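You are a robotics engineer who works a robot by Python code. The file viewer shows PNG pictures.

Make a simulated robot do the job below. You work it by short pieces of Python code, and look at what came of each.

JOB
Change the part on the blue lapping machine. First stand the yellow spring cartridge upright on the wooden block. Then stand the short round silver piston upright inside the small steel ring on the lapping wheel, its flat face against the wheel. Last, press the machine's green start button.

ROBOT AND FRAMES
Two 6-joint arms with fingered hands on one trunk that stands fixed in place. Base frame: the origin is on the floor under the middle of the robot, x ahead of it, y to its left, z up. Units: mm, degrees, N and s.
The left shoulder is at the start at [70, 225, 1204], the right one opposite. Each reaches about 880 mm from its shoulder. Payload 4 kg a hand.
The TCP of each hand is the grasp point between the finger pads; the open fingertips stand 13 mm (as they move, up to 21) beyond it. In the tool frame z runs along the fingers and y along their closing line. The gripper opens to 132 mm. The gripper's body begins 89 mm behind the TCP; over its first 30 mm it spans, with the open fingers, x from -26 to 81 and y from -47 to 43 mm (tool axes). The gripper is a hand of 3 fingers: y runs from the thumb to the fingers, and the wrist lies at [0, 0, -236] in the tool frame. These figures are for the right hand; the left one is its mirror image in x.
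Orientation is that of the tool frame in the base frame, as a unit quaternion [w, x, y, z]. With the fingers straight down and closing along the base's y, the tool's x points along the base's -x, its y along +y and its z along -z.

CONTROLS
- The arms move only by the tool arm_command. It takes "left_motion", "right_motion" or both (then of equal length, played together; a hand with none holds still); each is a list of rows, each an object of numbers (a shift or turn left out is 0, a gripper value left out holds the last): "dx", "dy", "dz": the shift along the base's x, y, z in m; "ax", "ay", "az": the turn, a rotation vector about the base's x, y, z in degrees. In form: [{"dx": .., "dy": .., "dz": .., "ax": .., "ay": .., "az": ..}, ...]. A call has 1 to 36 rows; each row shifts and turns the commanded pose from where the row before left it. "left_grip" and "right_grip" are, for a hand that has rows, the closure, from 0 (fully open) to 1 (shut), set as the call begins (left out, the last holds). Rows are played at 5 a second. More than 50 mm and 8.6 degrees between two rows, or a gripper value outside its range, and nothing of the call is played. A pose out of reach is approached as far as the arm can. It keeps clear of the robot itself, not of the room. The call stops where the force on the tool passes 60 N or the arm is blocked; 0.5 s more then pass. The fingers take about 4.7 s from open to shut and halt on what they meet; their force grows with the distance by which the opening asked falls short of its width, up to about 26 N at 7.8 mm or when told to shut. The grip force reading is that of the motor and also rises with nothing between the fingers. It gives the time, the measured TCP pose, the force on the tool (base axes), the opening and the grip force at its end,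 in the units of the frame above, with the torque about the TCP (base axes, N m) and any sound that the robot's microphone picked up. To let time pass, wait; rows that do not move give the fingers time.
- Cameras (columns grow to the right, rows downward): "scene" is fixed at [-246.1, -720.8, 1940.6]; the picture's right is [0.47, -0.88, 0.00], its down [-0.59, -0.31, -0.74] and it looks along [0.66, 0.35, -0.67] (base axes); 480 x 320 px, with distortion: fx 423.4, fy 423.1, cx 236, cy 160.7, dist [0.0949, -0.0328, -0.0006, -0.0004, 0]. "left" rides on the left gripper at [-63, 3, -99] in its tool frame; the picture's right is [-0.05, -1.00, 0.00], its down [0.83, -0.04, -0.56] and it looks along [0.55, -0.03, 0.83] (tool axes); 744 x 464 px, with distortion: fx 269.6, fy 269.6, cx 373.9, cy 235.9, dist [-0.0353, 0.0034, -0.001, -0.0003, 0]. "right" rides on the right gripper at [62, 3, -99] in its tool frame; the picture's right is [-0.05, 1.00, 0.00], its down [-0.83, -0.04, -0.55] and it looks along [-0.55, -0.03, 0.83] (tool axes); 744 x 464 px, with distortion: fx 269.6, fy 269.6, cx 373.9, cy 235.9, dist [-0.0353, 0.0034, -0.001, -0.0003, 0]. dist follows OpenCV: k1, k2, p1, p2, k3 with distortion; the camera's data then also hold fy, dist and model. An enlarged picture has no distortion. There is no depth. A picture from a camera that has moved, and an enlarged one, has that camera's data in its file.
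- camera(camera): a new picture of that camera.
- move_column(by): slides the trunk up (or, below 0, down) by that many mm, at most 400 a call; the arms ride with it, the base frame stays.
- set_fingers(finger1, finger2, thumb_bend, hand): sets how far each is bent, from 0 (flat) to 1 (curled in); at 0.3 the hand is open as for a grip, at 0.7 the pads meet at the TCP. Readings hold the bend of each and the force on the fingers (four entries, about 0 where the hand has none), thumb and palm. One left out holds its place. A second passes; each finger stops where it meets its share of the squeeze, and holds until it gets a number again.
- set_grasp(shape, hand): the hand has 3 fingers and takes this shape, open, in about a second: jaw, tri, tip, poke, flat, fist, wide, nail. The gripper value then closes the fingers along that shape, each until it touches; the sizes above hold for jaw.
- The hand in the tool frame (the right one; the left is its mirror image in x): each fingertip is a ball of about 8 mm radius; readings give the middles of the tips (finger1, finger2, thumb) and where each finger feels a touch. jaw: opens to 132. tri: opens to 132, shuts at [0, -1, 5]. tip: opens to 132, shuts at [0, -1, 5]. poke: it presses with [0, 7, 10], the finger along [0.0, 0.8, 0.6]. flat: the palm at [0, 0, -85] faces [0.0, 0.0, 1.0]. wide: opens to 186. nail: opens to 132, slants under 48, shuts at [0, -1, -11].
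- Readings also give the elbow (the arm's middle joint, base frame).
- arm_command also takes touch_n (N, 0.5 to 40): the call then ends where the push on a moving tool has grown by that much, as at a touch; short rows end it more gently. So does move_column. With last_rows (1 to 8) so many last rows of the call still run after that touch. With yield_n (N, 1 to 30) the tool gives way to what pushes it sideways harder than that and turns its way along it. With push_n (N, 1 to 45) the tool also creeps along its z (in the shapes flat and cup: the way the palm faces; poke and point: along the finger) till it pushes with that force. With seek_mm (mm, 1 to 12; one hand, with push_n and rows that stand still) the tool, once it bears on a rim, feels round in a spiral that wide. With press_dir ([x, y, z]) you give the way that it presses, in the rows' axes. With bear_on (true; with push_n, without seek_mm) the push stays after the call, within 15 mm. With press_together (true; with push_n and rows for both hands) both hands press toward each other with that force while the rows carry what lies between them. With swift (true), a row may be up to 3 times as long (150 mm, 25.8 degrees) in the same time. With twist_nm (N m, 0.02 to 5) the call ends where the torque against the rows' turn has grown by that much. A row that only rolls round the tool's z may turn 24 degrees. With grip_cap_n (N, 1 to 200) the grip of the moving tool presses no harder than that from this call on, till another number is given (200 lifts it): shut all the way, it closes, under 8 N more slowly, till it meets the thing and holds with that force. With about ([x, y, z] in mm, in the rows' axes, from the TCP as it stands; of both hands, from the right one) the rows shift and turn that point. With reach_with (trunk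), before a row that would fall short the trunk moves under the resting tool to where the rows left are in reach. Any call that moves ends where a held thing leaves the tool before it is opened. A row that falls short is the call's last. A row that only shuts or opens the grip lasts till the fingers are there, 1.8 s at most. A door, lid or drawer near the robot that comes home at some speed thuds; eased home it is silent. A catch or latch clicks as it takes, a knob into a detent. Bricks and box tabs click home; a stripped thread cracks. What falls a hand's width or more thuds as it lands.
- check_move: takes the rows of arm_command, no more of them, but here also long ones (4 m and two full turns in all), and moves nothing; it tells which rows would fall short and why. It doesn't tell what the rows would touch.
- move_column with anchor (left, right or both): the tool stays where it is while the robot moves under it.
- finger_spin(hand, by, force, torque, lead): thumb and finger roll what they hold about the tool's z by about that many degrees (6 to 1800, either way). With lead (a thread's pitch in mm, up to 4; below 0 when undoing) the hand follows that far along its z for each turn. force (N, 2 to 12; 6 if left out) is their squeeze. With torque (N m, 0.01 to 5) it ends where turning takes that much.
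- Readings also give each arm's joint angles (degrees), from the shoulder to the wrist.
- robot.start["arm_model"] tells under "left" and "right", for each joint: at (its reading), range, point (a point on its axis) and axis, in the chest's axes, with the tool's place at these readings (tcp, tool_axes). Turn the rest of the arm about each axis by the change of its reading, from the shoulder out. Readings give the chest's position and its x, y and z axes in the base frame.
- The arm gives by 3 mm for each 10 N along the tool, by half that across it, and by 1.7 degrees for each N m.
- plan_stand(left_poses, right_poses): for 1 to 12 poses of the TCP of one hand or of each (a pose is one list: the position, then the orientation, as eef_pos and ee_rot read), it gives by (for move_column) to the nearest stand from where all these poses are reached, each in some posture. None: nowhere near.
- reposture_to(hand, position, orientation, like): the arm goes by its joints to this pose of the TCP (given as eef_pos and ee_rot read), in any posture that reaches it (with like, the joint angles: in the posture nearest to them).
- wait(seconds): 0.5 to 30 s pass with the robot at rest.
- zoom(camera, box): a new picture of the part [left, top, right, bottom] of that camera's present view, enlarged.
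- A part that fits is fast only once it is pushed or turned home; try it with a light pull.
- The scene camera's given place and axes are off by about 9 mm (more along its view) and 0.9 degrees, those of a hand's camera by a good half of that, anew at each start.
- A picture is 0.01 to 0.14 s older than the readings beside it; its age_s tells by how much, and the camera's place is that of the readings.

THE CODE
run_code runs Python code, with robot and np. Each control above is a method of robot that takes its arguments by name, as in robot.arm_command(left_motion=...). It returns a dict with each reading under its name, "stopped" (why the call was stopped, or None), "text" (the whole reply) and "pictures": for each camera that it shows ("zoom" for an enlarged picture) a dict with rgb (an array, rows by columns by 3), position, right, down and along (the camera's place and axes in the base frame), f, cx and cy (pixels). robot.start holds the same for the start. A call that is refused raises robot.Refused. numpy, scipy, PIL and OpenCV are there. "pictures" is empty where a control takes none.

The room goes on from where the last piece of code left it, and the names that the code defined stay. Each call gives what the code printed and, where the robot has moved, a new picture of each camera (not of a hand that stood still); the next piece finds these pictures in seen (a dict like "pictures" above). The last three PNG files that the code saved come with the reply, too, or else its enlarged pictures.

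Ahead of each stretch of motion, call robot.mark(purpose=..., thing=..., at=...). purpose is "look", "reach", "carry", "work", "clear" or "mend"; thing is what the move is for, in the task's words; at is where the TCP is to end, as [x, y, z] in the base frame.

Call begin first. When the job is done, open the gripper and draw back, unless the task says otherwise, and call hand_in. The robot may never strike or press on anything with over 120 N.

Request:
begin()

```text
The code runs in /workdir/runs/start0.
time_s: 0.0
left_eef_pos: [533.4, 108.5, 1276.1]
left_ee_rot: [0.0, -0.002, 1.0, 0.0]
left_force: [-1.0, -0.7, 0.2]
left_torque: [-0.01, -0.01, 0.01]
left_opening: 131.8
left_grip_force: 0.0
left_shape: jaw
left_bend: [0.3, 0.3, 0.3]
left_finger forces: [0.0, 0.0, 0.1, 0.1, 0.1, 0.0]
left_fingertips: [[-11.9, 74.1, 4.8], [12.1, 73.7, 5.7], [-0.1, -75.2, 3.5]]
left_joint angles: [163.3, -15.2, 0.0, 72.9, 14.4, -88.8, 94.7]
left_elbow: [187.9, 139.2, 1497.8]
right_eef_pos: [446.2, -461.2, 1341.3]
right_ee_rot: [-0.028, -0.002, 1.0, -0.002]
right_force: [0.4, -0.4, -0.4]
right_torque: [0.0, 0.0, 0.03]
right_opening: 131.8
right_grip_force: 0.1
right_shape: jaw
right_bend: [0.3, 0.3, 0.3]
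right_finger forces: [0.0, 0.0, 0.1, 0.0, 0.1, 0.1]
right_fingertips: [[11.8, 74.4, 5.0], [-11.5, 74.0, 5.1], [0.1, -74.3, 3.8]]
right_joint angles: [171.9, 28.8, 0.0, 64.1, -30.3, -106.8, -103.1]
right_elbow: [142.6, -377.2, 1479.8]
trunk travel left (down, up): [-737.0, 103.0]
chest position: [23.8, -0.8, 1204.0]
chest axes: [[0.9998, 0.0001, -0.019], [-0.0001, 1.0, 0.0], [0.019, 0.0, 0.9998]]
at 0 s; pictures: scene, right, left
```

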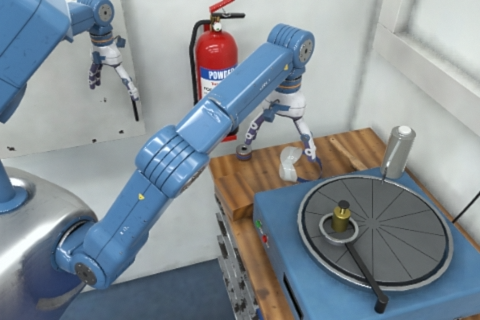

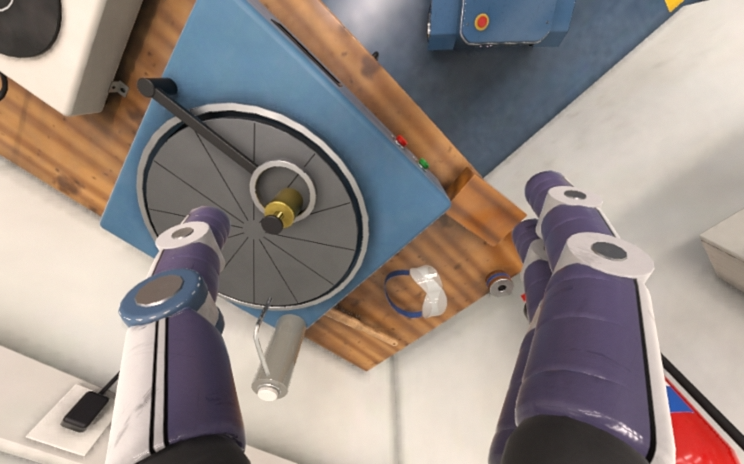

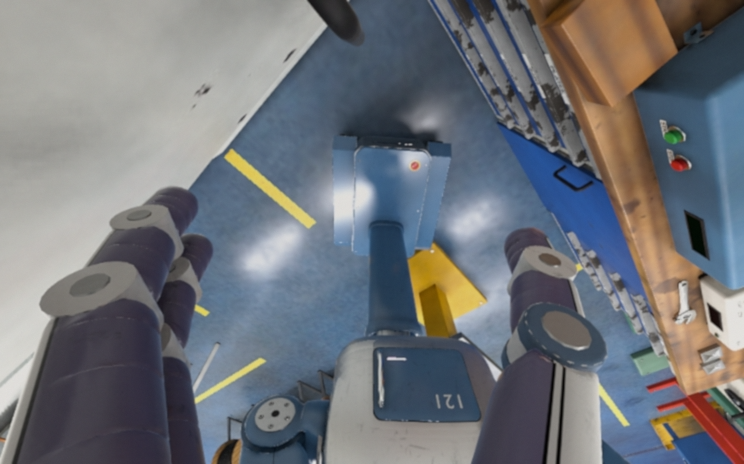

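```python
import json
from PIL import Image
print(robot.start.keys())
for k,p in robot.start['pictures'].items():
    print(k,{a:(b if a!='rgb' else b.shape) for a,b in p.items()})
print(json.dumps(robot.start['arm_model'],default=str))
z1=robot.zoom(camera='scene',box=[200,120,320,240]); 
z2=robot.zoom(camera='scene',box=[300,185,380,265]); 
z3=robot.zoom(camera='right',box=[230,140,340,250]);
for z in (z1,z2,z3):
    print({a:(b if a!='rgb' else b.shape) for a,b in z['pictures']['zoom'].items()})
```

```text
dict_keys(['stopped', 'text', 'time_s', 'left_eef_pos', 'left_ee_rot', 'left_force', 'left_torque', 'left_opening', 'left_grip_force', 'left_shape', 'left_bend', 'left_finger forces', 'left_fingertips', 'left_joint angles', 'left_elbow', 'right_eef_pos', 'right_ee_rot', 'right_force', 'right_torque', 'right_opening', 'right_grip_force', 'right_shape', 'right_bend', 'right_finger forces', 'right_fingertips', 'right_joint angles', 'right_elbow', 'trunk travel left (down, up)', 'chest position', 'chest axes', 'pictures', 'arm_model'])
scene {'position': array([-246.1, -720.8, 1940.6]), 'right': array([ 0.4673, -0.8841,  0.    ]), 'down': array([-0.5898, -0.3117, -0.745 ]), 'along': array([ 0.6586,  0.3481, -0.6671]), 'f': 423.4, 'cx': 236.0, 'cy': 160.7, 'fy': 423.1, 'dist': array([ 0.0949, -0.0328, -0.0006, -0.0004,  0.    ]), 'model': 'radial', 'age_s': 0.045, 'rgb': (320, 480, 3)}
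right {'position': array([ 388.3, -458.6, 1443.4]), 'right': array([ 0.0448,  0.999 , -0.0062]), 'down': array([ 0.8612, -0.0354,  0.507 ]), 'along': array([ 0.5063, -0.028 , -0.862 ]), 'f': 269.6, 'cx': 373.9, 'cy': 235.9, 'fy': 269.6, 'dist': array([-0.0353,  0.0034, -0.001 , -0.0003,  0.    ]), 'model': 'radial', 'age_s': 0.027, 'rgb': (464, 744, 3)}
left {'position': array([ 596.9,  111.5, 1374.7]), 'right': array([ 5.790e-02, -9.984e-01, -8.000e-04]), 'down': array([-0.8302, -0.0486,  0.5553]), 'along': array([-0.5544, -0.0315, -0.8317]), 'f': 269.6, 'cx': 373.9, 'cy': 235.9, 'fy': 269.6, 'dist': array([-0.0353,  0.0034, -0.001 , -0.0003,  0.    ]), 'model': 'radial', 'age_s': 0.039, 'rgb': (464, 744, 3)}
{"left": {"at": [163.3, -15.15, 0.0, 72.89, 14.44, -88.78, 94.72], "range": [[-66.0, 170.0], [-23.0, 147.0], [0.0, 0.0], [2.0, 144.0], [-164.0, 164.0], [-115.0, 115.0], [-172.0, 172.0]], "point": [[47.1, 155.1, 1.3], [47.1, 225.1, 1.3], [72.2, 199.8, 91.3], [159.7, 140.8, 293.1], [259.9, 125.5, 323.8], [475.1, 108.9, 327.4], [477.2, 108.8, 272.4]], "axis": [[0.0, -1.0, 0.0], [-0.9631, 0.0, 0.269], [0.0, 0.0, 0.0], [0.0703, 0.9653, 0.2517], [-0.9969, 0.0769, -0.0164], [-0.0769, -0.997, -0.0024], [-0.0378, 0.0005, 0.9993]], "slides": [false, false, false, false, false, false, false], "tcp": [484.1, 108.7, 91.2], "tool_axes": [[-0.9993, -0.0054, -0.0378], [-0.0053, 1.0, -0.0007], [0.0378, -0.0005, -0.9993]]}, "right": {"at": [171.94, 28.8, 0.0, 64.09, -30.26, -106.81, -103.09], "range": [[-66.0, 170.0], [-23.0, 147.0], [0.0, 0.0], [2.0, 144.0], [-164.0, 164.0], [-115.0, 115.0], [-172.0, 172.0]], "point": [[47.1, -154.9, 1.4], [47.1, -224.9, 1.4], [57.3, -271.6, 85.5], [111.1, -380.3, 278.3], [196.4, -414.7, 330.9], [399.1, -460.1, 389.4], [398.0, -460.3, 334.4]], "axis":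 [[0.0, -1.0, 0.0], [0.9926, 0.0, -0.1213], [0.0, 0.0, 0.0], [0.0584, 0.8763, 0.4781], [0.9393, -0.2105, 0.2711], [-0.2209, -0.9753, 0.008], [-0.0201, -0.0036, -0.9998]], "slides": [false, false, false, false, false, false, false], "tcp": [394.4, -461.0, 153.1], "tool_axes": [[-0.9998, -0.0056, 0.0201], [-0.0057, 1.0, -0.0035], [-0.0201, -0.0036, -0.9998]]}}
{'position': array([-246.1, -720.8, 1940.6]), 'right': array([ 0.4673, -0.8841,  0.    ]), 'down': array([-0.5898, -0.3117, -0.745 ]), 'along': array([ 0.6586,  0.3481, -0.6671]), 'f': 1131.0, 'cx': 176.1, 'cy': 108.6, 'age_s': 0.045, 'rgb': (320, 480, 3)}
{'position': array([-246.1, -720.8, 1940.6]), 'right': array([ 0.4673, -0.8841,  0.    ]), 'down': array([-0.5898, -0.3117, -0.745 ]), 'along': array([ 0.6586,  0.3481, -0.6671]), 'f': 1702.6, 'cx': -174.5, 'cy': -97.1, 'age_s': 0.045, 'rgb': (320, 480, 3)}
{'position': array([ 388.3, -458.6, 1443.4]), 'right': array([ 0.0448,  0.999 , -0.0062]), 'down': array([ 0.8612, -0.0354,  0.507 ]), 'along': array([ 0.5063, -0.028 , -0.862 ]), 'f': 1117.7, 'cx': 744.4, 'cy': 402.5, 'age_s': 0.027, 'rgb': (462, 744, 3)}
at 0 s; pictures: 002_zoom.png, 003_zoom.png, 004_zoom.png
```

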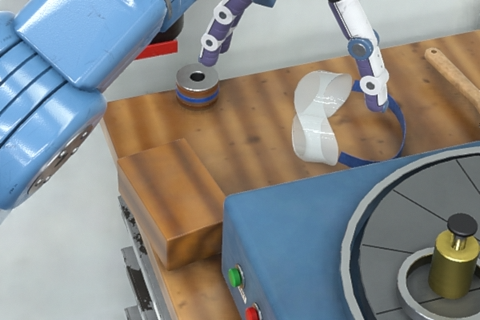

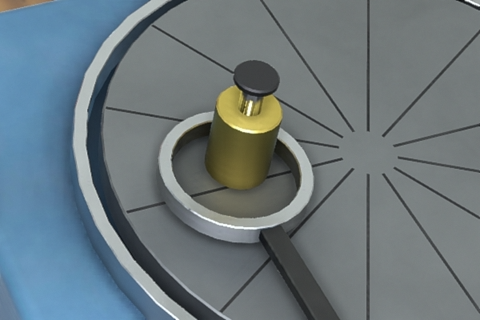

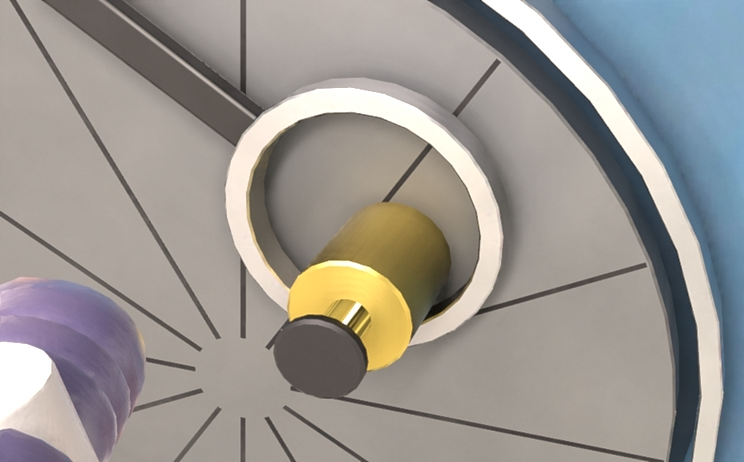

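```python
z4=robot.zoom(camera='right',box=[460,255,540,315]);
z5=robot.zoom(camera='scene',box=[215,130,275,175]); 
z6=robot.zoom(camera='right',box=[380,120,560,260]);
for z in (z4,z5,z6):
    print({a:(b if a!='rgb' else b.shape) for a,b in z['pictures']['zoom'].items()})
```

```text
{'position': array([ 388.3, -458.6, 1443.4]), 'right': array([ 0.0448,  0.999 , -0.0062]), 'down': array([ 0.8612, -0.0354,  0.507 ]), 'along': array([ 0.5063, -0.028 , -0.862 ]), 'f': 2028.7, 'cx': -589.4, 'cy': -144.9, 'age_s': 0.027, 'rgb': (462, 744, 3)}
{'position': array([-246.1, -720.8, 1940.6]), 'right': array([ 0.4673, -0.8841,  0.    ]), 'down': array([-0.5898, -0.3117, -0.745 ]), 'along': array([ 0.6586,  0.3481, -0.6671]), 'f': 3008.5, 'cx': 176.1, 'cy': 218.0, 'age_s': 0.045, 'rgb': (320, 480, 3)}
{'position': array([ 388.3, -458.6, 1443.4]), 'right': array([ 0.0448,  0.999 , -0.0062]), 'down': array([ 0.8612, -0.0354,  0.507 ]), 'along': array([ 0.5063, -0.028 , -0.862 ]), 'f': 870.4, 'cx': 54.7, 'cy': 382.1, 'age_s': 0.027, 'rgb': (462, 744, 3)}
at 0 s; pictures: 005_zoom.png, 006_zoom.png, 007_zoom.png
```

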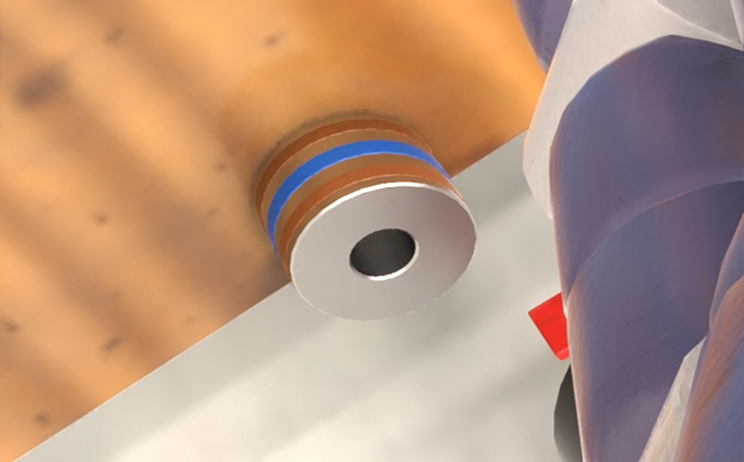

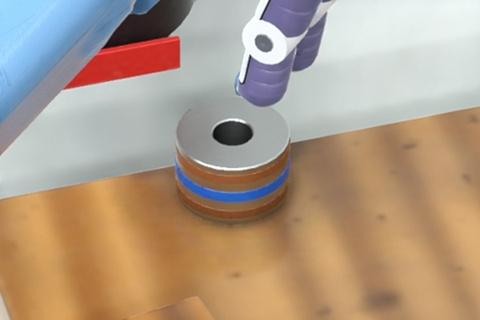

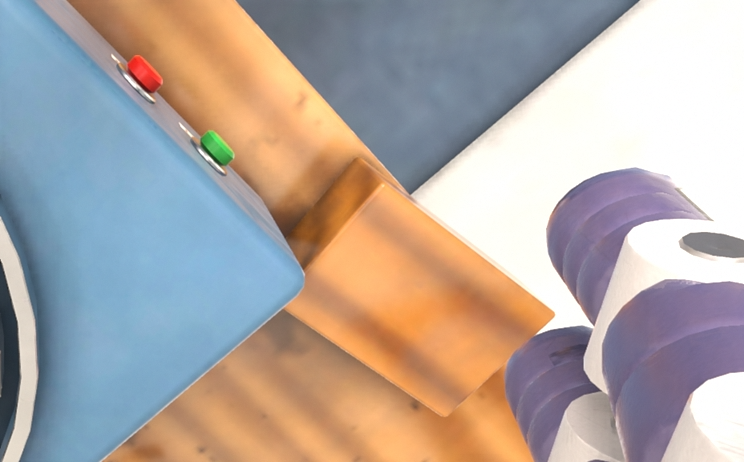

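```python
import cv2
from scipy.spatial.transform import Rotation as Rot
def ray(p,u,v):
    if 'dist' in p and p.get('dist') is not None:
        K=np.array([[p['f'],0,p['cx']],[0,p.get('fy',p['f']),p['cy']],[0,0,1]])
        x,y=cv2.undistortPoints(np.array([[[u,v]]],float),K,np.array(p['dist']))[0,0]
    else:
        x=(u-p['cx'])/p['f'];y=(v-p['cy'])/p['f']
    d=x*np.array(p['right'])+y*np.array(p['down'])+np.array(p['along'])
    return np.array(p['position'],float),d/np.linalg.norm(d)
def tri(*rs):
    A=np.zeros((3,3));b=np.zeros(3)
    for o,d in rs:
        M=np.eye(3)-np.outer(d,d);A+=M;b+=M@o
    X=np.linalg.solve(A,b)
    return X.round(1),[round(float(np.linalg.norm(np.cross(X-o,d))),1) for o,d in rs]
def onz(r,z):
    o,d=r;return (o+d*(z-o[2])/d[2]).round(1)
def proj(p,X):
    X=np.atleast_2d(np.array(X,float))-p['position']
    c=np.stack([X@p['right'],X@p['down'],X@p['along']],1)
    if p.get('dist') is not None:
        K=np.array([[p['f'],0,p['cx']],[0,p.get('fy',p['f']),p['cy']],[0,0,1]])
        return cv2.projectPoints(c,np.zeros(3),np.zeros(3),K,np.array(p['dist']))[0][:,0]
    return np.stack([c[:,0]/c[:,2]*p['f']+p['cx'],c[:,1]/c[:,2]*p['f']+p['cy']],1)
Z=lambda z:z['pictures']['zoom']
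S0,R0,L0=[robot.start['pictures'][k] for k in('scene','right','left')]
print('cap top',tri(ray(Z(z2),256.5,76.5),ray(Z(z3),319.5,358)))
print('body top',tri(ray(Z(z2),248.5,109),ray(Z(z3),350,317)))
print('ring top',tri(ray(Z(z2),236.5,171),ray(Z(z3),363,217)))
print('wheel ctr',tri(ray(Z(z2),368,153),ray(Z(z3),243,378)))
print('piston top',tri(ray(Z(z5),233,132),ray(Z(z4),383,253)))
print('green',tri(ray(Z(z1),235,277),ray(Z(z6),218,147),ray(L0,672,136)))
print('red',tri(ray(Z(z1),252,316),ray(Z(z6),146,73),ray(L0,678,164)))
print('block near right',tri(ray(Z(z1),167,238),ray(Z(z6),383,181)))
print('block near left',tri(ray(Z(z1),118,160),ray(Z(z6),554,315)))
print('block far left',tri(ray(Z(z1),183,139),ray(Z(z6),446,416)))
print('machine corner',tri(ray(Z(z1),227,197),ray(Z(z6),302,281)))
z7=robot.zoom(camera='left',box=[540,0,744,200]);
z8=robot.zoom(camera='left',box=[640,110,720,180]);
z9=robot.zoom(camera='scene',box=[235,205,295,255]);
```

```text
cap top (array([ 565. , -616.5, 1100.5]), [0.6, 0.6])
body top (array([ 565.6, -616.4, 1067.2]), [0.5, 0.5])
ring top (array([ 543.3, -620.2, 1026.3]), [1.5, 1.5])
wheel ctr (array([ 621.9, -696.4, 1006.8]), [0.9, 0.9])
piston top (array([ 882. , -151.7,  888.2]), [13.7, 13.7])
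green (array([ 528.8, -380.8,  932.2]), [8.3, 9.0, 2.4])
red (array([ 485.4, -422.6,  933.1]), [7.6, 8.3, 2.9])
block near right (array([ 568.7, -269.1,  898.1]), [8.3, 8.3])
block near left (array([ 660.5, -146.1,  904.1]), [12.3, 12.3])
block far left (array([ 762.1, -188.5,  873.4]), [11.7, 11.7])
machine corner (array([ 608.6, -330. ,  961.1]), [7.3, 7.3])
at 0 s; pictures: 008_zoom.png, 009_zoom.png, 010_zoom.png
```

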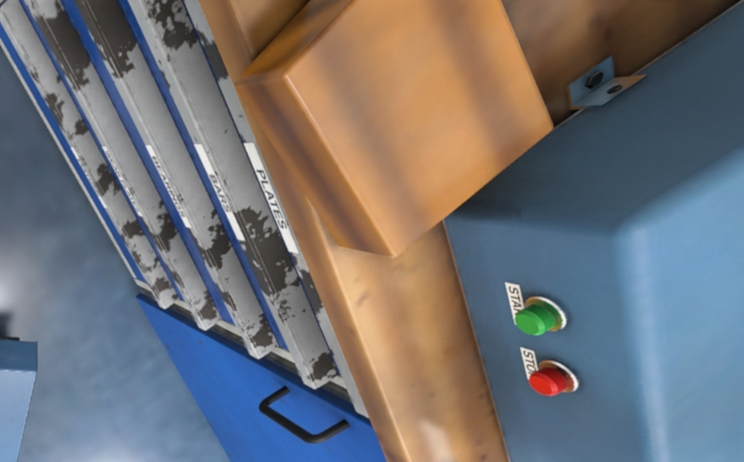

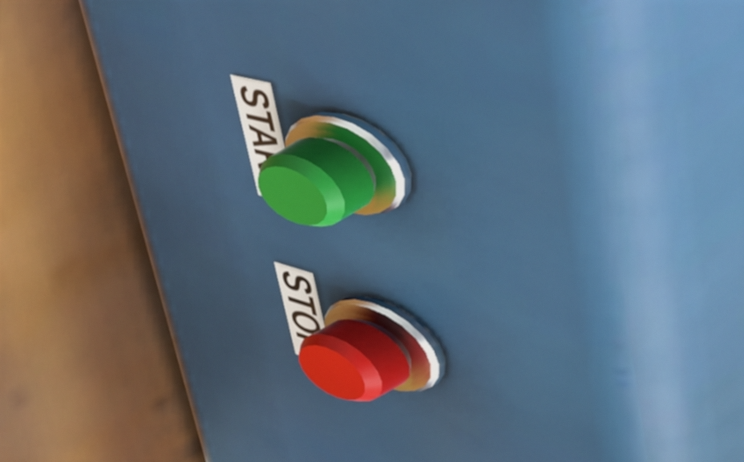

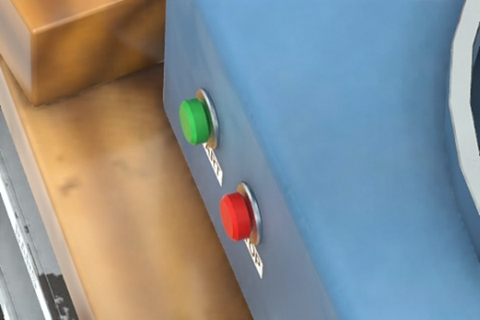

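```python
z10=robot.zoom(camera='scene',box=[290,165,470,300]);
z11=robot.zoom(camera='right',box=[120,60,400,330]);
z12=robot.zoom(camera='scene',box=[205,160,280,225]);
def Rq(q): return Rot.from_quat([q[1],q[2],q[3],q[0]])
st=robot.start
for t in st['left_fingertips']:
    X=np.array(st['left_eef_pos'])+Rq(st['left_ee_rot']).apply(t)
    print(X,proj(Z(z1),X),proj(Z(z5),X),proj(L0,X))
for t in st['right_fingertips']:
    X=np.array(st['right_eef_pos'])+Rq(st['right_ee_rot']).apply(t)
    print(X,proj(R0,X))
```

```text
[ 545.00350599  182.64700701 1271.3       ] [[-202.41852384 -111.57327261]] [[-830.77266046 -367.66869199]] [[199.28383902 193.77857894]]
[ 521.00529798  182.1510106  1270.4       ] [[-216.63597378 -100.87094641]] [[-868.59158011 -339.20012578]] [[216.32319179 239.2921509 ]]
[ 533.800798    33.3010016 1272.6      ] [[-103.69796142  -74.11503892]] [[-568.17247296 -268.02846561]] [[535.89024326 234.68942459]]
[ 433.83315294 -386.86757528 1336.67920687] [[548.47157272 194.84138317]]
[ 457.09250993 -387.17746105 1335.27696464] [[532.51955064 239.81221   ]]
[ 446.19283607 -535.51481387 1337.80023022] [[213.83401213 233.71714557]]
at 0 s; pictures: 011_zoom.png, 012_zoom.png, 013_zoom.png
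```

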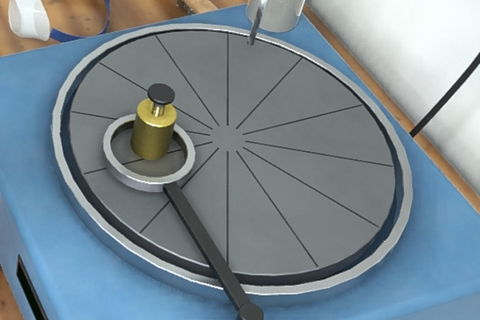

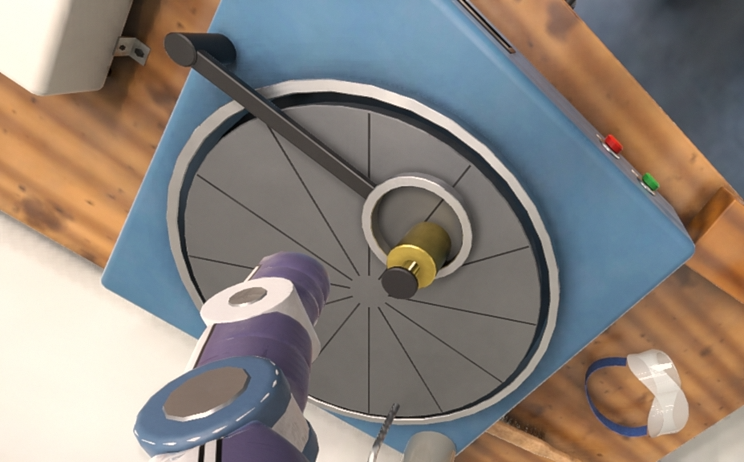

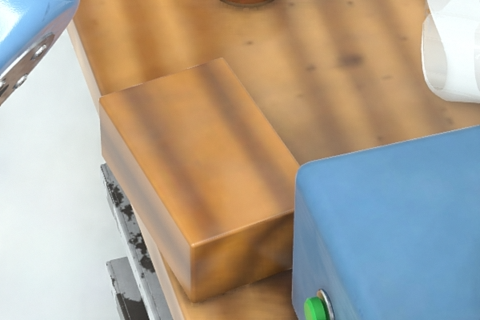

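```python
z13=robot.zoom(camera='scene',box=[225,110,335,185]);
z14=robot.zoom(camera='scene',box=[70,50,160,110]);
def tips(r,h): return [np.array(r[h+'_eef_pos'])+Rq(r[h+'_ee_rot']).apply(t) for t in r[h+'_fingertips']]
def draw(p,pts,name,scale=2,rad=None,lines=()):
    im=cv2.resize(np.ascontiguousarray(p['rgb']).astype(np.uint8),None,fx=scale,fy=scale,interpolation=cv2.INTER_CUBIC)
    for X in pts:
        u,v=(proj(p,X)[0]+.5)*scale-.5
        r=2 if rad is None else rad*p['f']/((np.array(X)-p['position'])@p['along'])*scale
        cv2.circle(im,(int(u*16),int(v*16)),int(r*16),(255,0,0),1,cv2.LINE_AA,4)
    for L in lines:
        uv=((proj(p,L)+.5)*scale-.5)*16
        cv2.polylines(im,[uv.astype(np.int32)],False,(0,255,0),1,cv2.LINE_AA,4)
    Image.fromarray(im).save(name)
draw(Z(z13),tips(st,'right'),'a.png',rad=8)
draw(Z(z14),tips(st,'left'),'b.png',rad=8)
draw(R0,tips(st,'right'),'c.png',rad=8,scale=1.5)
print([proj(Z(z13),X) for X in tips(st,'right')],[proj(Z(z14),X) for X in tips(st,'left')])
```

```text
[array([[ 94.98446049, 112.98514359]]), array([[114.79032742,  91.54546103]]), array([[365.91872561, 182.91434587]])] [array([[120.49037804, 145.89690094]]), array([[ 92.00016714, 167.34318927]]), array([[318.31556167, 220.95909442]])]
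at 0 s; pictures: a.png, b.png, c.png
```

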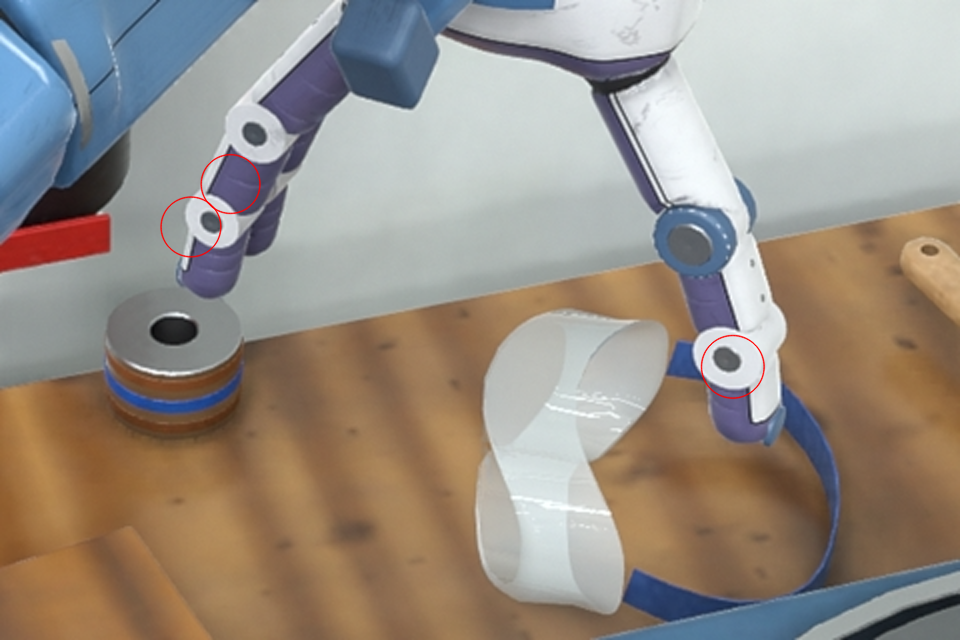

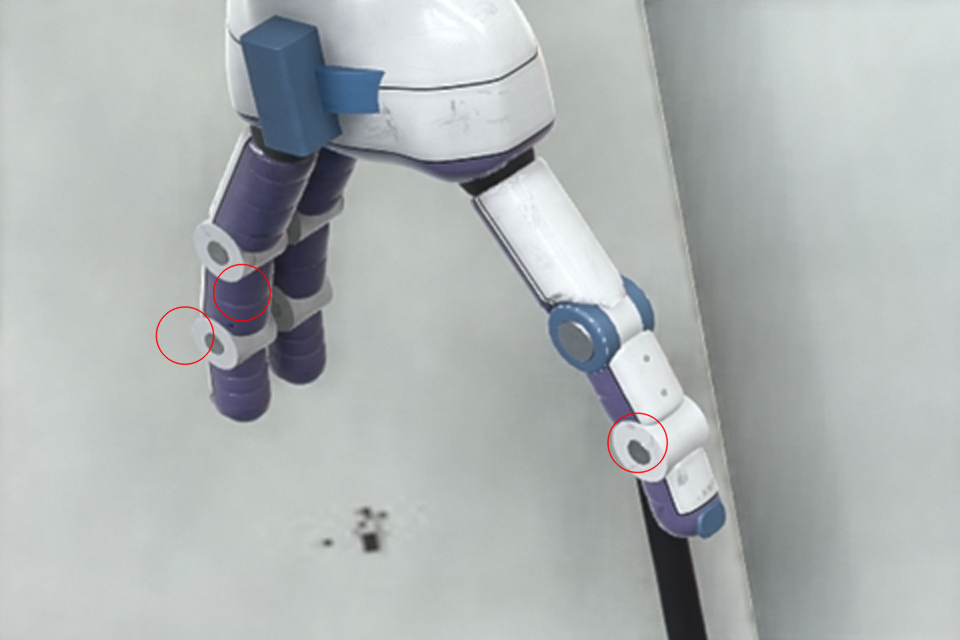

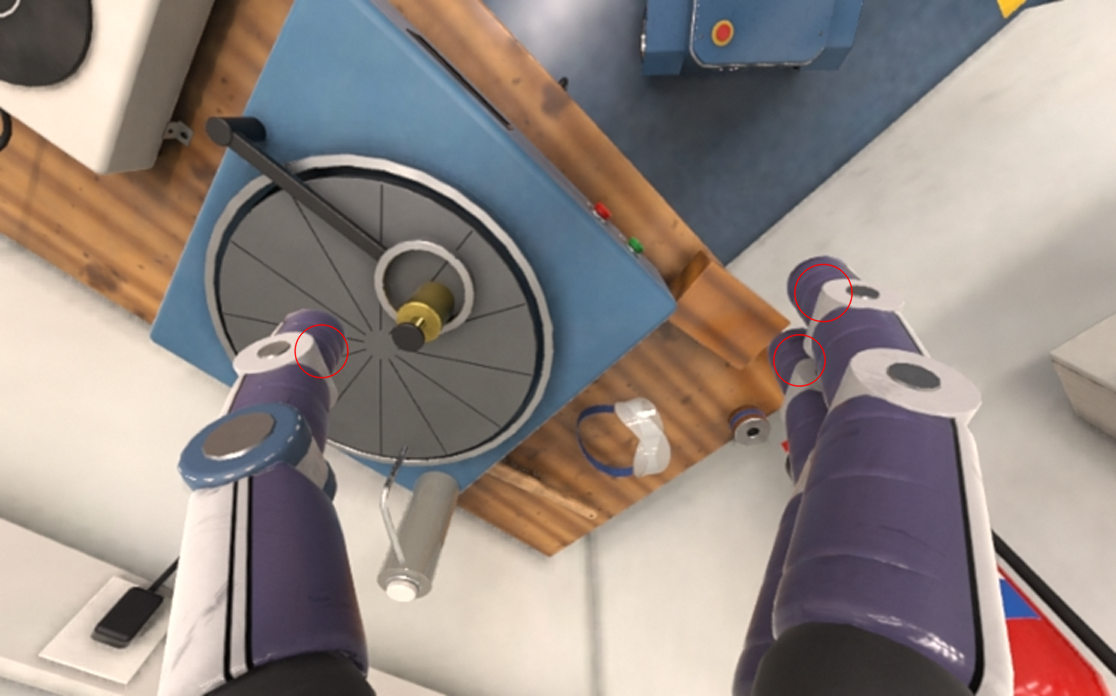

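```python
from scipy.optimize import least_squares
def corr(p,e):
    B=np.stack([p['right'],p['down'],p['along']],1)
    U,_,Vt=np.linalg.svd(B);B=U@Vt
    B2=B@Rot.from_rotvec(np.radians(e[3:])).as_matrix()
    q=dict(p);q['position']=np.array(p['position'])+B@e[:3]
    q['right'],q['down'],q['along']=B2.T
    return q
OBS=[] # (cam, pic, name, u, v, sigma)
def ob(cam,p,name,u,v,s=1.5): OBS.append((cam,p,name,u,v,s))
FIX={}
for i,X in enumerate(tips(st,'right')): FIX['r%d'%i]=X
for i,X in enumerate(tips(st,'left')): FIX['l%d'%i]=X
for n,(u,v) in zip(('r0','r1','r2'),((211,269),(251,227),(740,412))): ob('scene',Z(z13),n,u/2,v/2,2.5)
for n,(u,v) in zip(('l0','l1','l2'),((298,356),(241,392),(682,508))): ob('scene',Z(z14),n,u/2,v/2,2.5)
for n,(u,v) in zip(('r0','r1','r2'),((820,287),(796,355),(315,340))): ob('right',R0,n,u/1.5,v/1.5,3)
for n,(u,v) in zip(('l1','l0','l2'),((176,208),(195,253),(526,248))): pass
ob('scene',Z(z2),'cap',256.5,76.5);ob('right',Z(z3),'cap',319.5,358)
ob('scene',Z(z2),'btop',248.5,109,2);ob('right',Z(z3),'btop',350,317,2)
ob('scene',Z(z2),'ring',236.5,170,2);ob('right',Z(z3),'ring',363,221,3)
ob('scene',Z(z2),'wc',368,153);ob('right',Z(z3),'wc',243,378)
ob('scene',Z(z5),'piston',233,132);ob('right',Z(z4),'piston',383,253)
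ob('scene',Z(z9),'green',188,122,2);ob('left',Z(z8),'green',293,193,2);ob('right',Z(z6),'green',223,142,2)
ob('scene',Z(z9),'red',229,217,2);ob('left',Z(z8),'red',332,371,2);ob('right',Z(z6),'red',151,68,2)
ob('scene',Z(z12),'bNR',192,245);ob('right',Z(z6),'bNR',383,181);ob('left',Z(z7),'bNR',393,257)
ob('scene',Z(z12),'bNL',100,98);ob('right',Z(z6),'bNL',554,315);ob('left',Z(z7),'bNL',285,74)
ob('scene',Z(z12),'bFL',222,58);ob('right',Z(z6),'bFL',446,416)
ob('scene',Z(z12),'bNRb',193,302,2);ob('right',Z(z6),'bNRb',359,157,2);ob('left',Z(z7),'bNRb',338,245,2)
sp_s={0:(85,173),1:(71,112),2:(101,63),3:(156,36),4:(228,33),5:(301,57),6:(362,105),7:(395,166),8:(378,225),9:(317,266),11:(141,231)}
sp_r={0:(469,165),1:(528,247),2:(535,324),3:(503,382),4:(441,411),5:(369,414),8:(189,257),9:(198,175),11:(369,114)}
for k,(u,v) in sp_s.items(): ob('scene',Z(z10),'sp%d'%k,u,v,1)
for k,(u,v) in sp_r.items(): ob('right',Z(z11),'sp%d'%k,u,v,1)
ob('scene',Z(z2),'sp0',127,211);ob('scene',Z(z2),'sp1',106,108);ob('right',Z(z3),'sp0',498,61);ob('right',Z(z3),'sp1',646,265)
CON=[lambda P:(P['bNR'][2]-P['bNL'][2])/.5,lambda P:(P['bNR'][2]-P['bFL'][2])/.5,
     lambda P:(P['bNR'][:2]-P['bNRb'][:2])/1,lambda P:(P['green'][2]-P['red'][2])/.5,
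     lambda P:(P['cap'][:2]-P['btop'][:2])/.5,
     lambda P:np.dot(P['bNR']-P['bNL'],P['bFL']-P['bNL'])/140]
CAMS=['scene','right','left']
def solve(verbose=True):
    names=sorted({o[2] for o in OBS if o[2] not in FIX and not o[2].startswith('sp')})
    x0=[np.zeros(18),[190,np.radians(135)]]
    for n in names: x0.append(tri(*[ray(o[1],o[3],o[4]) for o in OBS if o[2]==n])[0])
    x0=np.concatenate(x0)
    def unpack(x):
        E={c:x[6*i:6*i+6] for i,c in enumerate(CAMS)}
        P=dict(FIX)
        for i,n in enumerate(names): P[n]=x[20+3*i:23+3*i]
        for k in range(12):
            a=x[19]-np.radians(30*k);P['sp%d'%k]=P['wc']+x[18]*np.array([np.cos(a),np.sin(a),0])
        return E,P
    def res(x):
        E,P=unpack(x);r=[];cache={}
        for c,p,n,u,v,s in OBS:
            if id(p) not in cache: cache[id(p)]=corr(p,E[c])
            r.append((proj(cache[id(p)],P[n])[0]-[u,v])/s)
        r.append(E['scene']/[6,6,10,.6,.6,.6])
        for c in CAMS[1:]: r.append(E[c]/[3,3,5,.35,.35,.35])
        for f in CON: r.append(np.atleast_1d(f(P)))
        return np.concatenate(r)
    s=least_squares(res,x0,loss='soft_l1',f_scale=1.5)
    E,P=unpack(s.x)
    sd=np.sqrt(np.diag(np.linalg.pinv(s.jac.T@s.jac)))
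    if verbose:
        for c in CAMS: print(c,E[c].round(2))
        print('R,phi',s.x[18],np.degrees(s.x[19]),'cost',s.cost,len(s.fun))
        for i,n in enumerate(names): print(n,P[n].round(1),sd[20+3*i:23+3*i].round(1))
        for i,o in enumerate(OBS):
            if np.abs(s.fun[2*i:2*i+2]).max()>1.8: print('  resid',o[0],o[2],(s.fun[2*i:2*i+2]*o[5]).round(1))
    return E,P
E,P=solve()
```

```text
scene [  5.27   1.78 -10.29   0.76  -0.66  -0.03]
right [ 1.87  2.4   0.55  0.12 -0.32 -0.41]
left [ 0.61 -0.54 -0.24 -0.01  0.37 -0.28]
R,phi 182.0435528621553 134.81374472381856 cost 22.411670893885642 146
bFL [ 734.1 -200.8  918.5] [2.8 1.6 3.2]
bNL [ 657.2 -143.5  918.3] [2.4 1.6 3.2]
bNR [ 562.5 -269.6  918.4] [2.  1.4 3.2]
bNRb [ 562.9 -269.1  861.3] [2.1 1.5 3.9]
btop [ 557.7 -608.3 1090.3] [1.8 1.7 2.8]
cap [ 557.7 -608.3 1121.5] [1.8 1.6 2.5]
green [ 528.1 -373.1  941.8] [1.9 1.3 3.3]
piston [ 887.9 -141.4  891.2] [11.4  6.7 11.7]
red [ 485.2 -415.4  941.9] [1.8 1.3 3.3]
ring [ 537.7 -612.1 1049.8] [2.2 1.9 3.5]
wc [ 613.3 -685.8 1031.4] [1.9 2.2 2.5]
  resid scene sp7 [-3.  -0.3]
at 0 s; pictures: none, as the robot has not moved
```

```python
C=lambda z,c:corr(Z(z),E[c])
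def circ(c,r,z=None,n=48):
    a=np.linspace(0,2*np.pi,n);return np.stack([c[0]+r*np.cos(a),c[1]+r*np.sin(a),np.full(n,c[2] if z is None else z)],1)
def fitc(p,uvs,z):
    X=np.array([onz(ray(p,u,v),z)[:2] for u,v in uvs])
    s=least_squares(lambda q:np.linalg.norm(X-q[:2],axis=1)-q[2],[*X.mean(0),20]);return s.x.round(1),np.abs(s.fun).max().round(1)
print('ring outer',fitc(C(z3,'right'),[(225,190),(350,87),(501,235),(430,341),(262,285),(455,135),(262,115)],1050))
print('ring inner',fitc(C(z3,'right'),[(247,195),(345,112),(479,240),(440,314),(275,270),(440,155)],1050))
print('ring outer s',fitc(C(z2,'scene'),[(159,160),(314,178),(240,227),(200,114),(185,207),(295,140)],1050))
print('ring inner s',fitc(C(z2,'scene'),[(172,160),(301,178),(240,217),(205,123)],1050))
print('body',fitc(C(z3,'right'),[(288,305),(340,261),(412,322),(385,368),(390,280)],1090))
print('body s',fitc(C(z2,'scene'),[(216,106),(282,113),(248,133),(230,87)],1090))
print('body bottom',fitc(C(z2,'scene'),[(205,160),(237,189),(270,168),(215,181),(258,185)],1031.4))
print('cap',fitc(C(z3,'right'),[(274,352),(366,362),(318,317),(322,398)],1121))
print('piston s',fitc(C(z5,'scene'),[(176,132),(291,132),(233,170),(215,98)],891))
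print('piston r',fitc(C(z4,'right'),[(291,270),(476,232),(400,182),(360,320)],891))
print('piston bottom',fitc(C(z5,'scene'),[(176,185),(290,185),(233,221),(200,214),(266,214)],861))
c=P['btop'];pp=P['piston']
draw(C(z2,'scene'),[],'a.png',lines=[circ(c,21,1031.4),circ(c,21),circ(P['ring'],50),circ(P['ring'],50,1031.4)])
draw(C(z5,'scene'),[],'b.png',lines=[circ(pp,31),circ(pp,31,861),circ(pp,31,853)])
draw(C(z4,'right'),[],'c.png',scale=1.3,lines=[circ(pp,31),circ(pp,31,861),circ(pp,31,853)])
```

```text
ring outer (array([ 539.1, -611.3,   51.4]), np.float64(0.5))
ring inner (array([ 539.4, -611.6,   42.9]), np.float64(0.8))
ring outer s (array([ 539.8, -611.2,   51.4]), np.float64(0.7))
ring inner s (array([ 540.1, -611.5,   42.8]), np.float64(0.2))
body (array([ 558.5, -608.3,   21.8]), np.float64(0.2))
body s (array([ 557.7, -608.2,   21.8]), np.float64(0.1))
body bottom (array([ 559.3, -608.5,   22.2]), np.float64(0.7))
cap (array([ 558.1, -608.4,   15.1]), np.float64(0.1))
piston s (array([ 887.8, -141.7,   31.9]), np.float64(0.2))
piston r (array([ 887.9, -141.3,   31.8]), np.float64(0.1))
piston bottom (array([ 880.7, -145.3,   31.7]), np.float64(0.1))
at 0 s; pictures: a.png, b.png, c.png
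```

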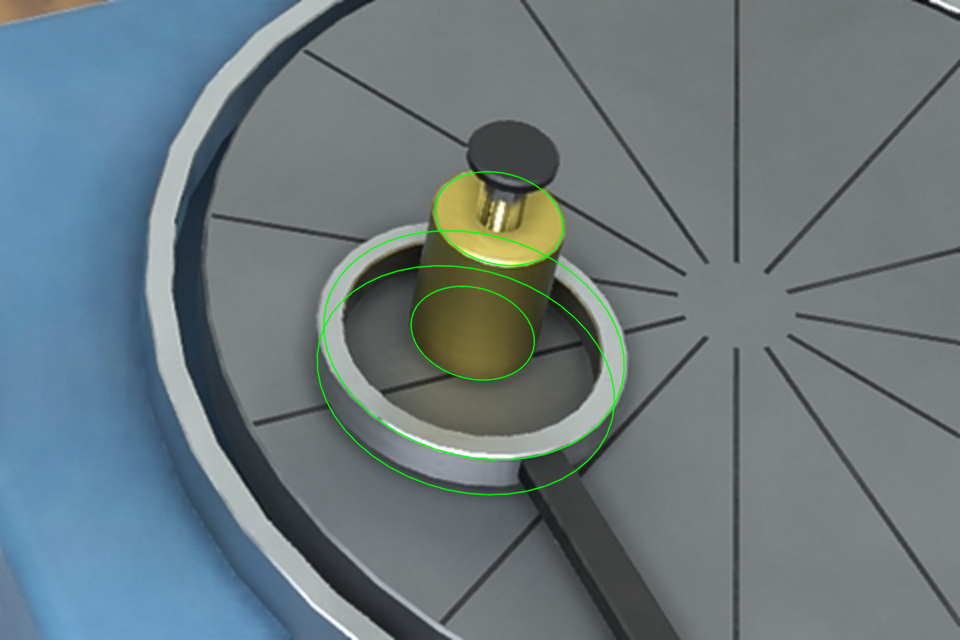

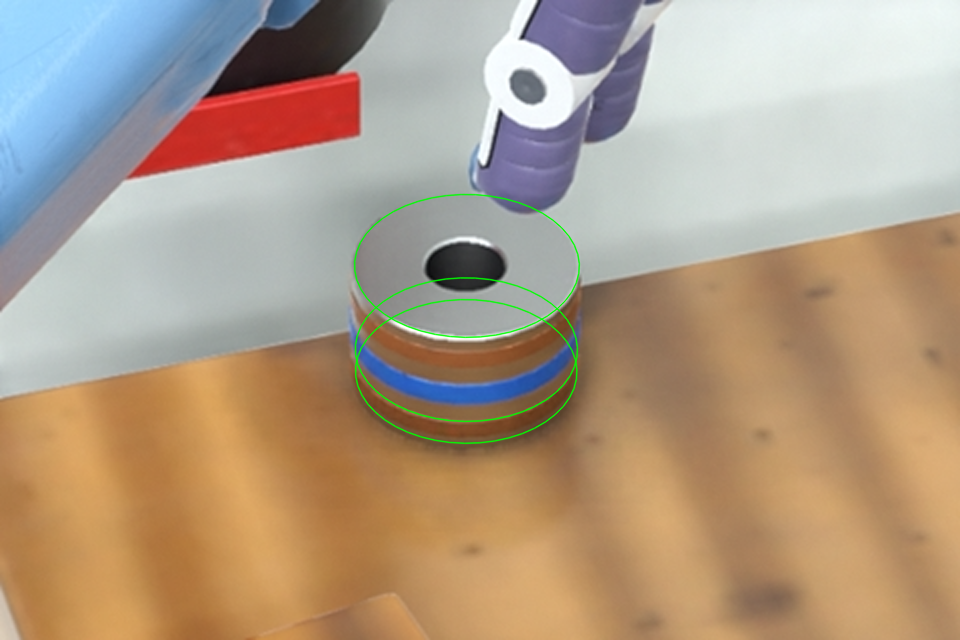

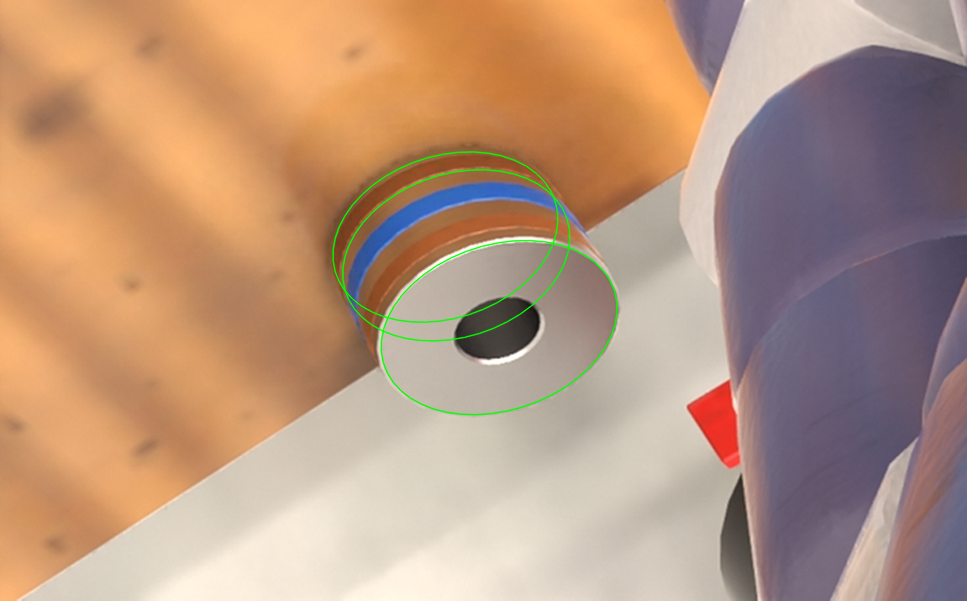

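```python
def ori(az,tilt,top=True,roll=0):
    a=np.radians(az);t=np.radians(tilt)
    f=np.array([np.cos(a),np.sin(a),0]);up=np.array([0,0,1.])
    z=np.sin(t)*f-np.cos(t)*up
    x=(np.cos(t)*f+np.sin(t)*up)*(1 if top else -1)
    return Rot.from_matrix(np.stack([x,np.cross(z,x),z],1))*Rot.from_euler('z',roll,degrees=True)
def qq(R): q=R.as_quat();return [float(q[3]),float(q[0]),float(q[1]),float(q[2])]
def pose(X,R,off=12): return [float(v) for v in np.array(X)-R.apply([0,0,off])]+qq(R)
for top in (True,False):
  for t in (35,40,43,45,47,50,55,60):
    try: r=robot.plan_stand(right_poses=[pose([880.5,-145.3,888],ori(5.7,t,top))]);print(top,t,r['text'][:200].replace('\n',' | '))
    except robot.Refused as e: print(t,e)
AM=st['arm_model']['right']
def fk(q,chest=None,axes=None):
    chest=np.array(st['chest position']) if chest is None else np.array(chest)
    A=np.array(st['chest axes'] if axes is None else axes).T
    R=np.eye(3);t=np.zeros(3);pts=[]
    for i in range(7):
        p=np.array(AM['point'][i]);a=np.array(AM['axis'][i])
        pts.append(R@p+t)
        if np.linalg.norm(a)>0:
            Ri=Rot.from_rotvec(a/np.linalg.norm(a)*np.radians(q[i]-AM['at'][i])).as_matrix()
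            t=t+R@(p-Ri@p);R=R@Ri
    return A@(R@AM['tcp']+t)+chest,Rot.from_matrix(A@R@np.array(AM['tool_axes']).T),[A@p+chest for p in pts]
X,R,pts=fk(st['right_joint angles']);print(X,qq(R),pts[1],pts[3],pts[5])
for e in (2,5,10,15,20,25,30,40):
    q=list(st['right_joint angles']);q[3]=e;p=fk(q)[2];print(e,np.linalg.norm(p[5]-p[1]).round(1))
```

```text
True 35 by: None
True 40 by: None
True 43 by: None
True 45 by: None
True 47 by: None
True 50 by: None
True 55 by: None
True 60 by: -200.0
False 35 by: None
False 40 by: None
False 43 by: None
False 45 by: None
False 47 by: None
False 50 by: None
False 55 by: None
False 60 by: -200.0
[ 421.16938891 -461.89880644 1349.28786863] [-0.01996500458569628, -0.0029275450123435955, 0.9997942132847236, -0.0020878588252962026] [  70.93967 -225.69529 1204.50482] [ 140.39591819 -381.08887067 1480.0850284 ] [ 430.55361494 -460.83716063 1585.44294898]
2 640.9
5 641.9
10 642.7
15 642.3
20 640.6
25 637.7
30 633.6
40 621.8
at 0 s; pictures: scene
```

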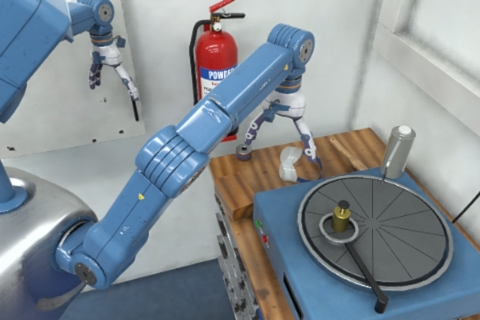

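```python
cur={'r':st}
def now(h='right'): r=cur['r'];return np.array(r[h+'_eef_pos']),Rq(r[h+'_ee_rot'])
def row(X0,R0_,X1,R1):
    d=(np.array(X1)-X0)/1000;a=(R1*R0_.inv()).as_rotvec(degrees=True)
    return dict(zip(('dx','dy','dz','ax','ay','az'),map(float,[*d,*a])))
def rows_of(poses,start=None):
    X,R=start or now();out=[]
    for X1,R1 in poses: out.append(row(X,R,X1,R1));X,R=np.array(X1,float),R1
    return out
for t in (35,40,45,50,55):
    R=ori(5.7,t);X=np.array([880.5,-145.3,1204-248*np.cos(np.radians(t))])-R.apply([0,0,12])
    r=robot.check_move(right_motion=rows_of([([520,-450,1200],ori(90,0)),([650,-200,1100],ori(5.7,20)),(X,R)]))
    print(t,X.round(),r['text'])
```

```text
35 [ 874. -146. 1011.] right hand would fall short: row 3 (row 3: the arm is stretched; short by 38.0 mm and 2.0 degrees; no clear posture reaches the last pose from here; with reach_with the robot looks for a place from which the rows are in reach)
right fingertips at the last pose, as now bent (base frame): [[892.0, -218.0, 1013.0], [873.0, -220.0, 1000.0], [867.0, -71.0, 1007.0]]
40 [ 873. -146. 1023.] right hand would fall short: row 3 (row 3: the arm is stretched; short by 15.0 mm and 1.0 degrees; no clear posture reaches the last pose from here; it does with the tool turned by [3.0, -30.0, 0.0] degrees about the base axes; with reach_with the robot looks for a place from which the rows are in reach)
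right fingertips at the last pose, as now bent (base frame): [[891.0, -218.0, 1027.0], [873.0, -220.0, 1011.0], [866.0, -71.0, 1020.0]]
45 [ 872. -146. 1037.] every row is in reach
right fingertips at the last pose, as now bent (base frame): [[890.0, -218.0, 1042.0], [873.0, -220.0, 1025.0], [866.0, -71.0, 1034.0]]
50 [ 871. -146. 1052.] every row is in reach
right fingertips at the last pose, as now bent (base frame): [[889.0, -218.0, 1058.0], [873.0, -220.0, 1040.0], [865.0, -71.0, 1049.0]]
55 [ 871. -146. 1069.] every row is in reach
right fingertips at the last pose, as now bent (base frame): [[887.0, -218.0, 1075.0], [874.0, -220.0, 1056.0], [865.0, -71.0, 1066.0]]
at 0 s; pictures: scene
```

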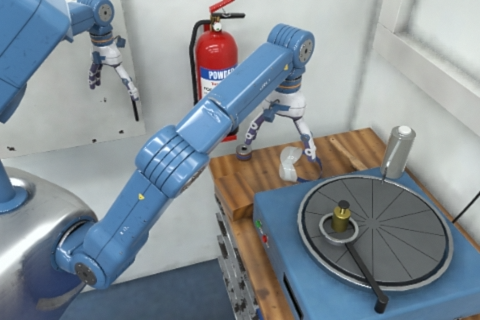

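```python
from scipy.interpolate import PchipInterpolator, CubicSpline
from scipy.spatial.transform import Slerp
def path(wps,v=38,w=8,start=None,ease=True):
    X0,R0_=start or now()
    Xs=np.array([X0]+[np.array(p[0],float) for p in wps]);Rs=Rot.concatenate([R0_]+[p[1] for p in wps])
    seg=np.maximum(np.linalg.norm(np.diff(Xs,axis=0),axis=1)/v,np.degrees((Rs[1:]*Rs[:-1].inv()).magnitude())/w)+1e-6
    T=np.r_[0,np.cumsum(seg)];f=PchipInterpolator(T,Xs);g=Slerp(T,Rs)
    n=max(1,int(np.ceil(T[-1]+(1 if ease else 0))))
    while True:
        wt=np.ones(n)
        if ease and n>=3: wt[0]=wt[-1]=.5
        s=np.minimum(np.cumsum(wt)/wt.sum()*T[-1],T[-1])
        rows=rows_of([(f(t),g(t)) for t in s],(X0,R0_))
        if all(np.linalg.norm([r['dx'],r['dy'],r['dz']])<.049 and np.linalg.norm([r['ax'],r['ay'],r['az']])<8.5 for r in rows): return rows
        n+=1
def show(r):
    print('stopped',r['stopped'])
    print('\n'.join(l for l in r['text'].split('\n') if not l.startswith('left_')))
def go(rows,**k):
    r=robot.arm_command(right_motion=rows,**k);cur['r']=r;show(r);return r
Rc=ori(180-115,0)
rows=path([([528,-568,1255],ori(180-70,0)),([558,-608.3,1165],Rc)])
chk=robot.check_move(right_motion=rows+[dict(dz=-.04)]*2);print(len(rows),chk['text'])
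if 'every row' in chk['text']:
    robot.mark(purpose='reach',thing='yellow spring cartridge',at=[558,-608,1086])
    r=go(rows,right_grip=0.38)
    print(r['pictures'].keys())
```

```text
16 right hand would fall short: row 12 (row 12: the arm is stretched; short by 10.0 mm and 4.0 degrees; another posture of the arm reaches the last pose; with reach_with the robot looks for a place from which the rows are in reach)
right fingertips at the last pose, as now bent (base frame): [[629.0, -628.0, 1080.0], [618.0, -650.0, 1080.0], [488.0, -576.0, 1081.0]]
at 0 s; pictures: scene
```

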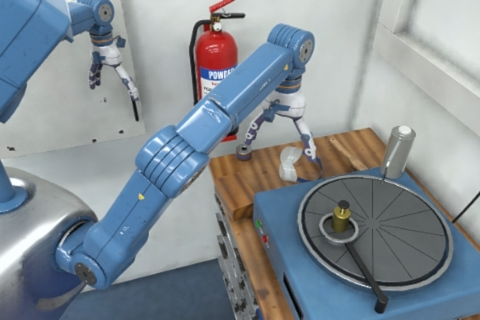

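```python
def lean(R,az,t):
    a=np.radians(az);return Rot.from_rotvec(np.radians(t)*np.array([np.sin(a),-np.cos(a),0]))*R
rows=path([([525,-565,1240],lean(ori(180-70,0),-38,11)),([558,-608.3,1160],lean(Rc,-38,5))])
chk=robot.check_move(right_motion=rows+path([([558,-608.3,1086],Rc)],start=(np.array([558,-608.3,1160]),lean(Rc,-38,5))));print(len(rows),chk['text'])
if 'every row' in chk['text']:
    robot.mark(purpose='reach',thing='yellow spring cartridge',at=[558,-608,1086])
    r=go(rows,right_grip=0.38)
    print(r['pictures'].keys())
```

```text
16 every row is in reach
right fingertips at the last pose, as now bent (base frame): [[628.0, -628.0, 1081.0], [618.0, -650.0, 1081.0], [488.0, -576.0, 1082.0]]
stopped None
time_s: 4.2
right_eef_pos: [555.6, -608.5, 1159.8]
right_ee_rot: [0.037, 0.842, 0.538, 0.014]
right_force: [0.8, -0.7, 0.2]
right_torque: [0.04, 0.0, -0.01]
right_opening: 80.5
right_grip_force: 0.2
right_shape: jaw
right_bend: [0.45, 0.45, 0.46]
right_finger forces: [0.0, 0.1, 0.1, 0.0, 0.1, 0.1]
right_fingertips: [[11.9, 49.1, 5.4], [-12.3, 49.0, 4.8], [1.2, -50.4, 4.0]]
right_joint angles: [143.1, 41.0, 0.0, 45.4, -32.0, -84.4, -2.5]
right_elbow: [242.1, -435.4, 1380.3]
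right joints allow a turn about the tool's z of: [170.0, -160.0]
trunk travel left (down, up): [-737.0, 103.0]
chest position: [23.3, -0.8, 1203.9]
chest axes: [[0.9998, 0.0001, -0.0191], [-0.0001, 1.0, 0.0001], [0.0191, -0.0001, 0.9998]]
dict_keys([])
at 4 s; pictures: scene, right
```

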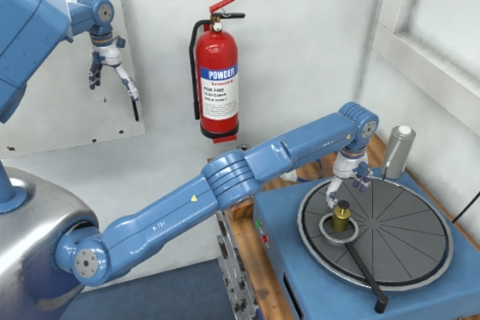

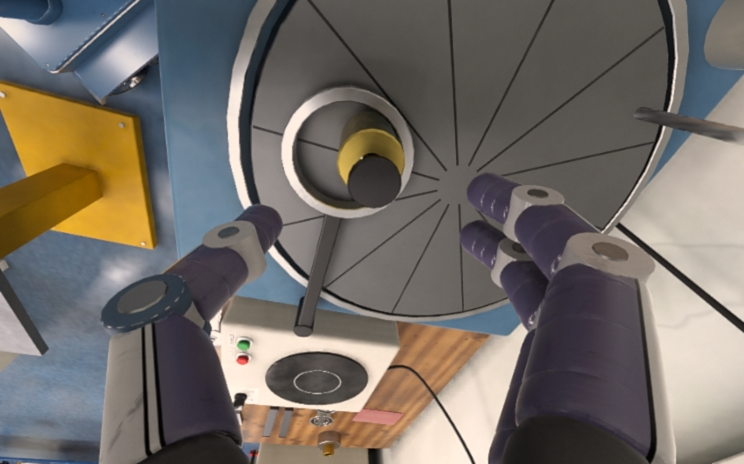

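```python
R1=seen['right'];r1=cur['r']
y1=robot.zoom(camera='right',box=[270,75,490,230])
y2=robot.zoom(camera='right',box=[250,390,410,464])
y3=robot.zoom(camera='scene',box=[305,165,395,255])
```

```text
at 4 s; pictures: 044_zoom.png, 045_zoom.png, 046_zoom.png
```

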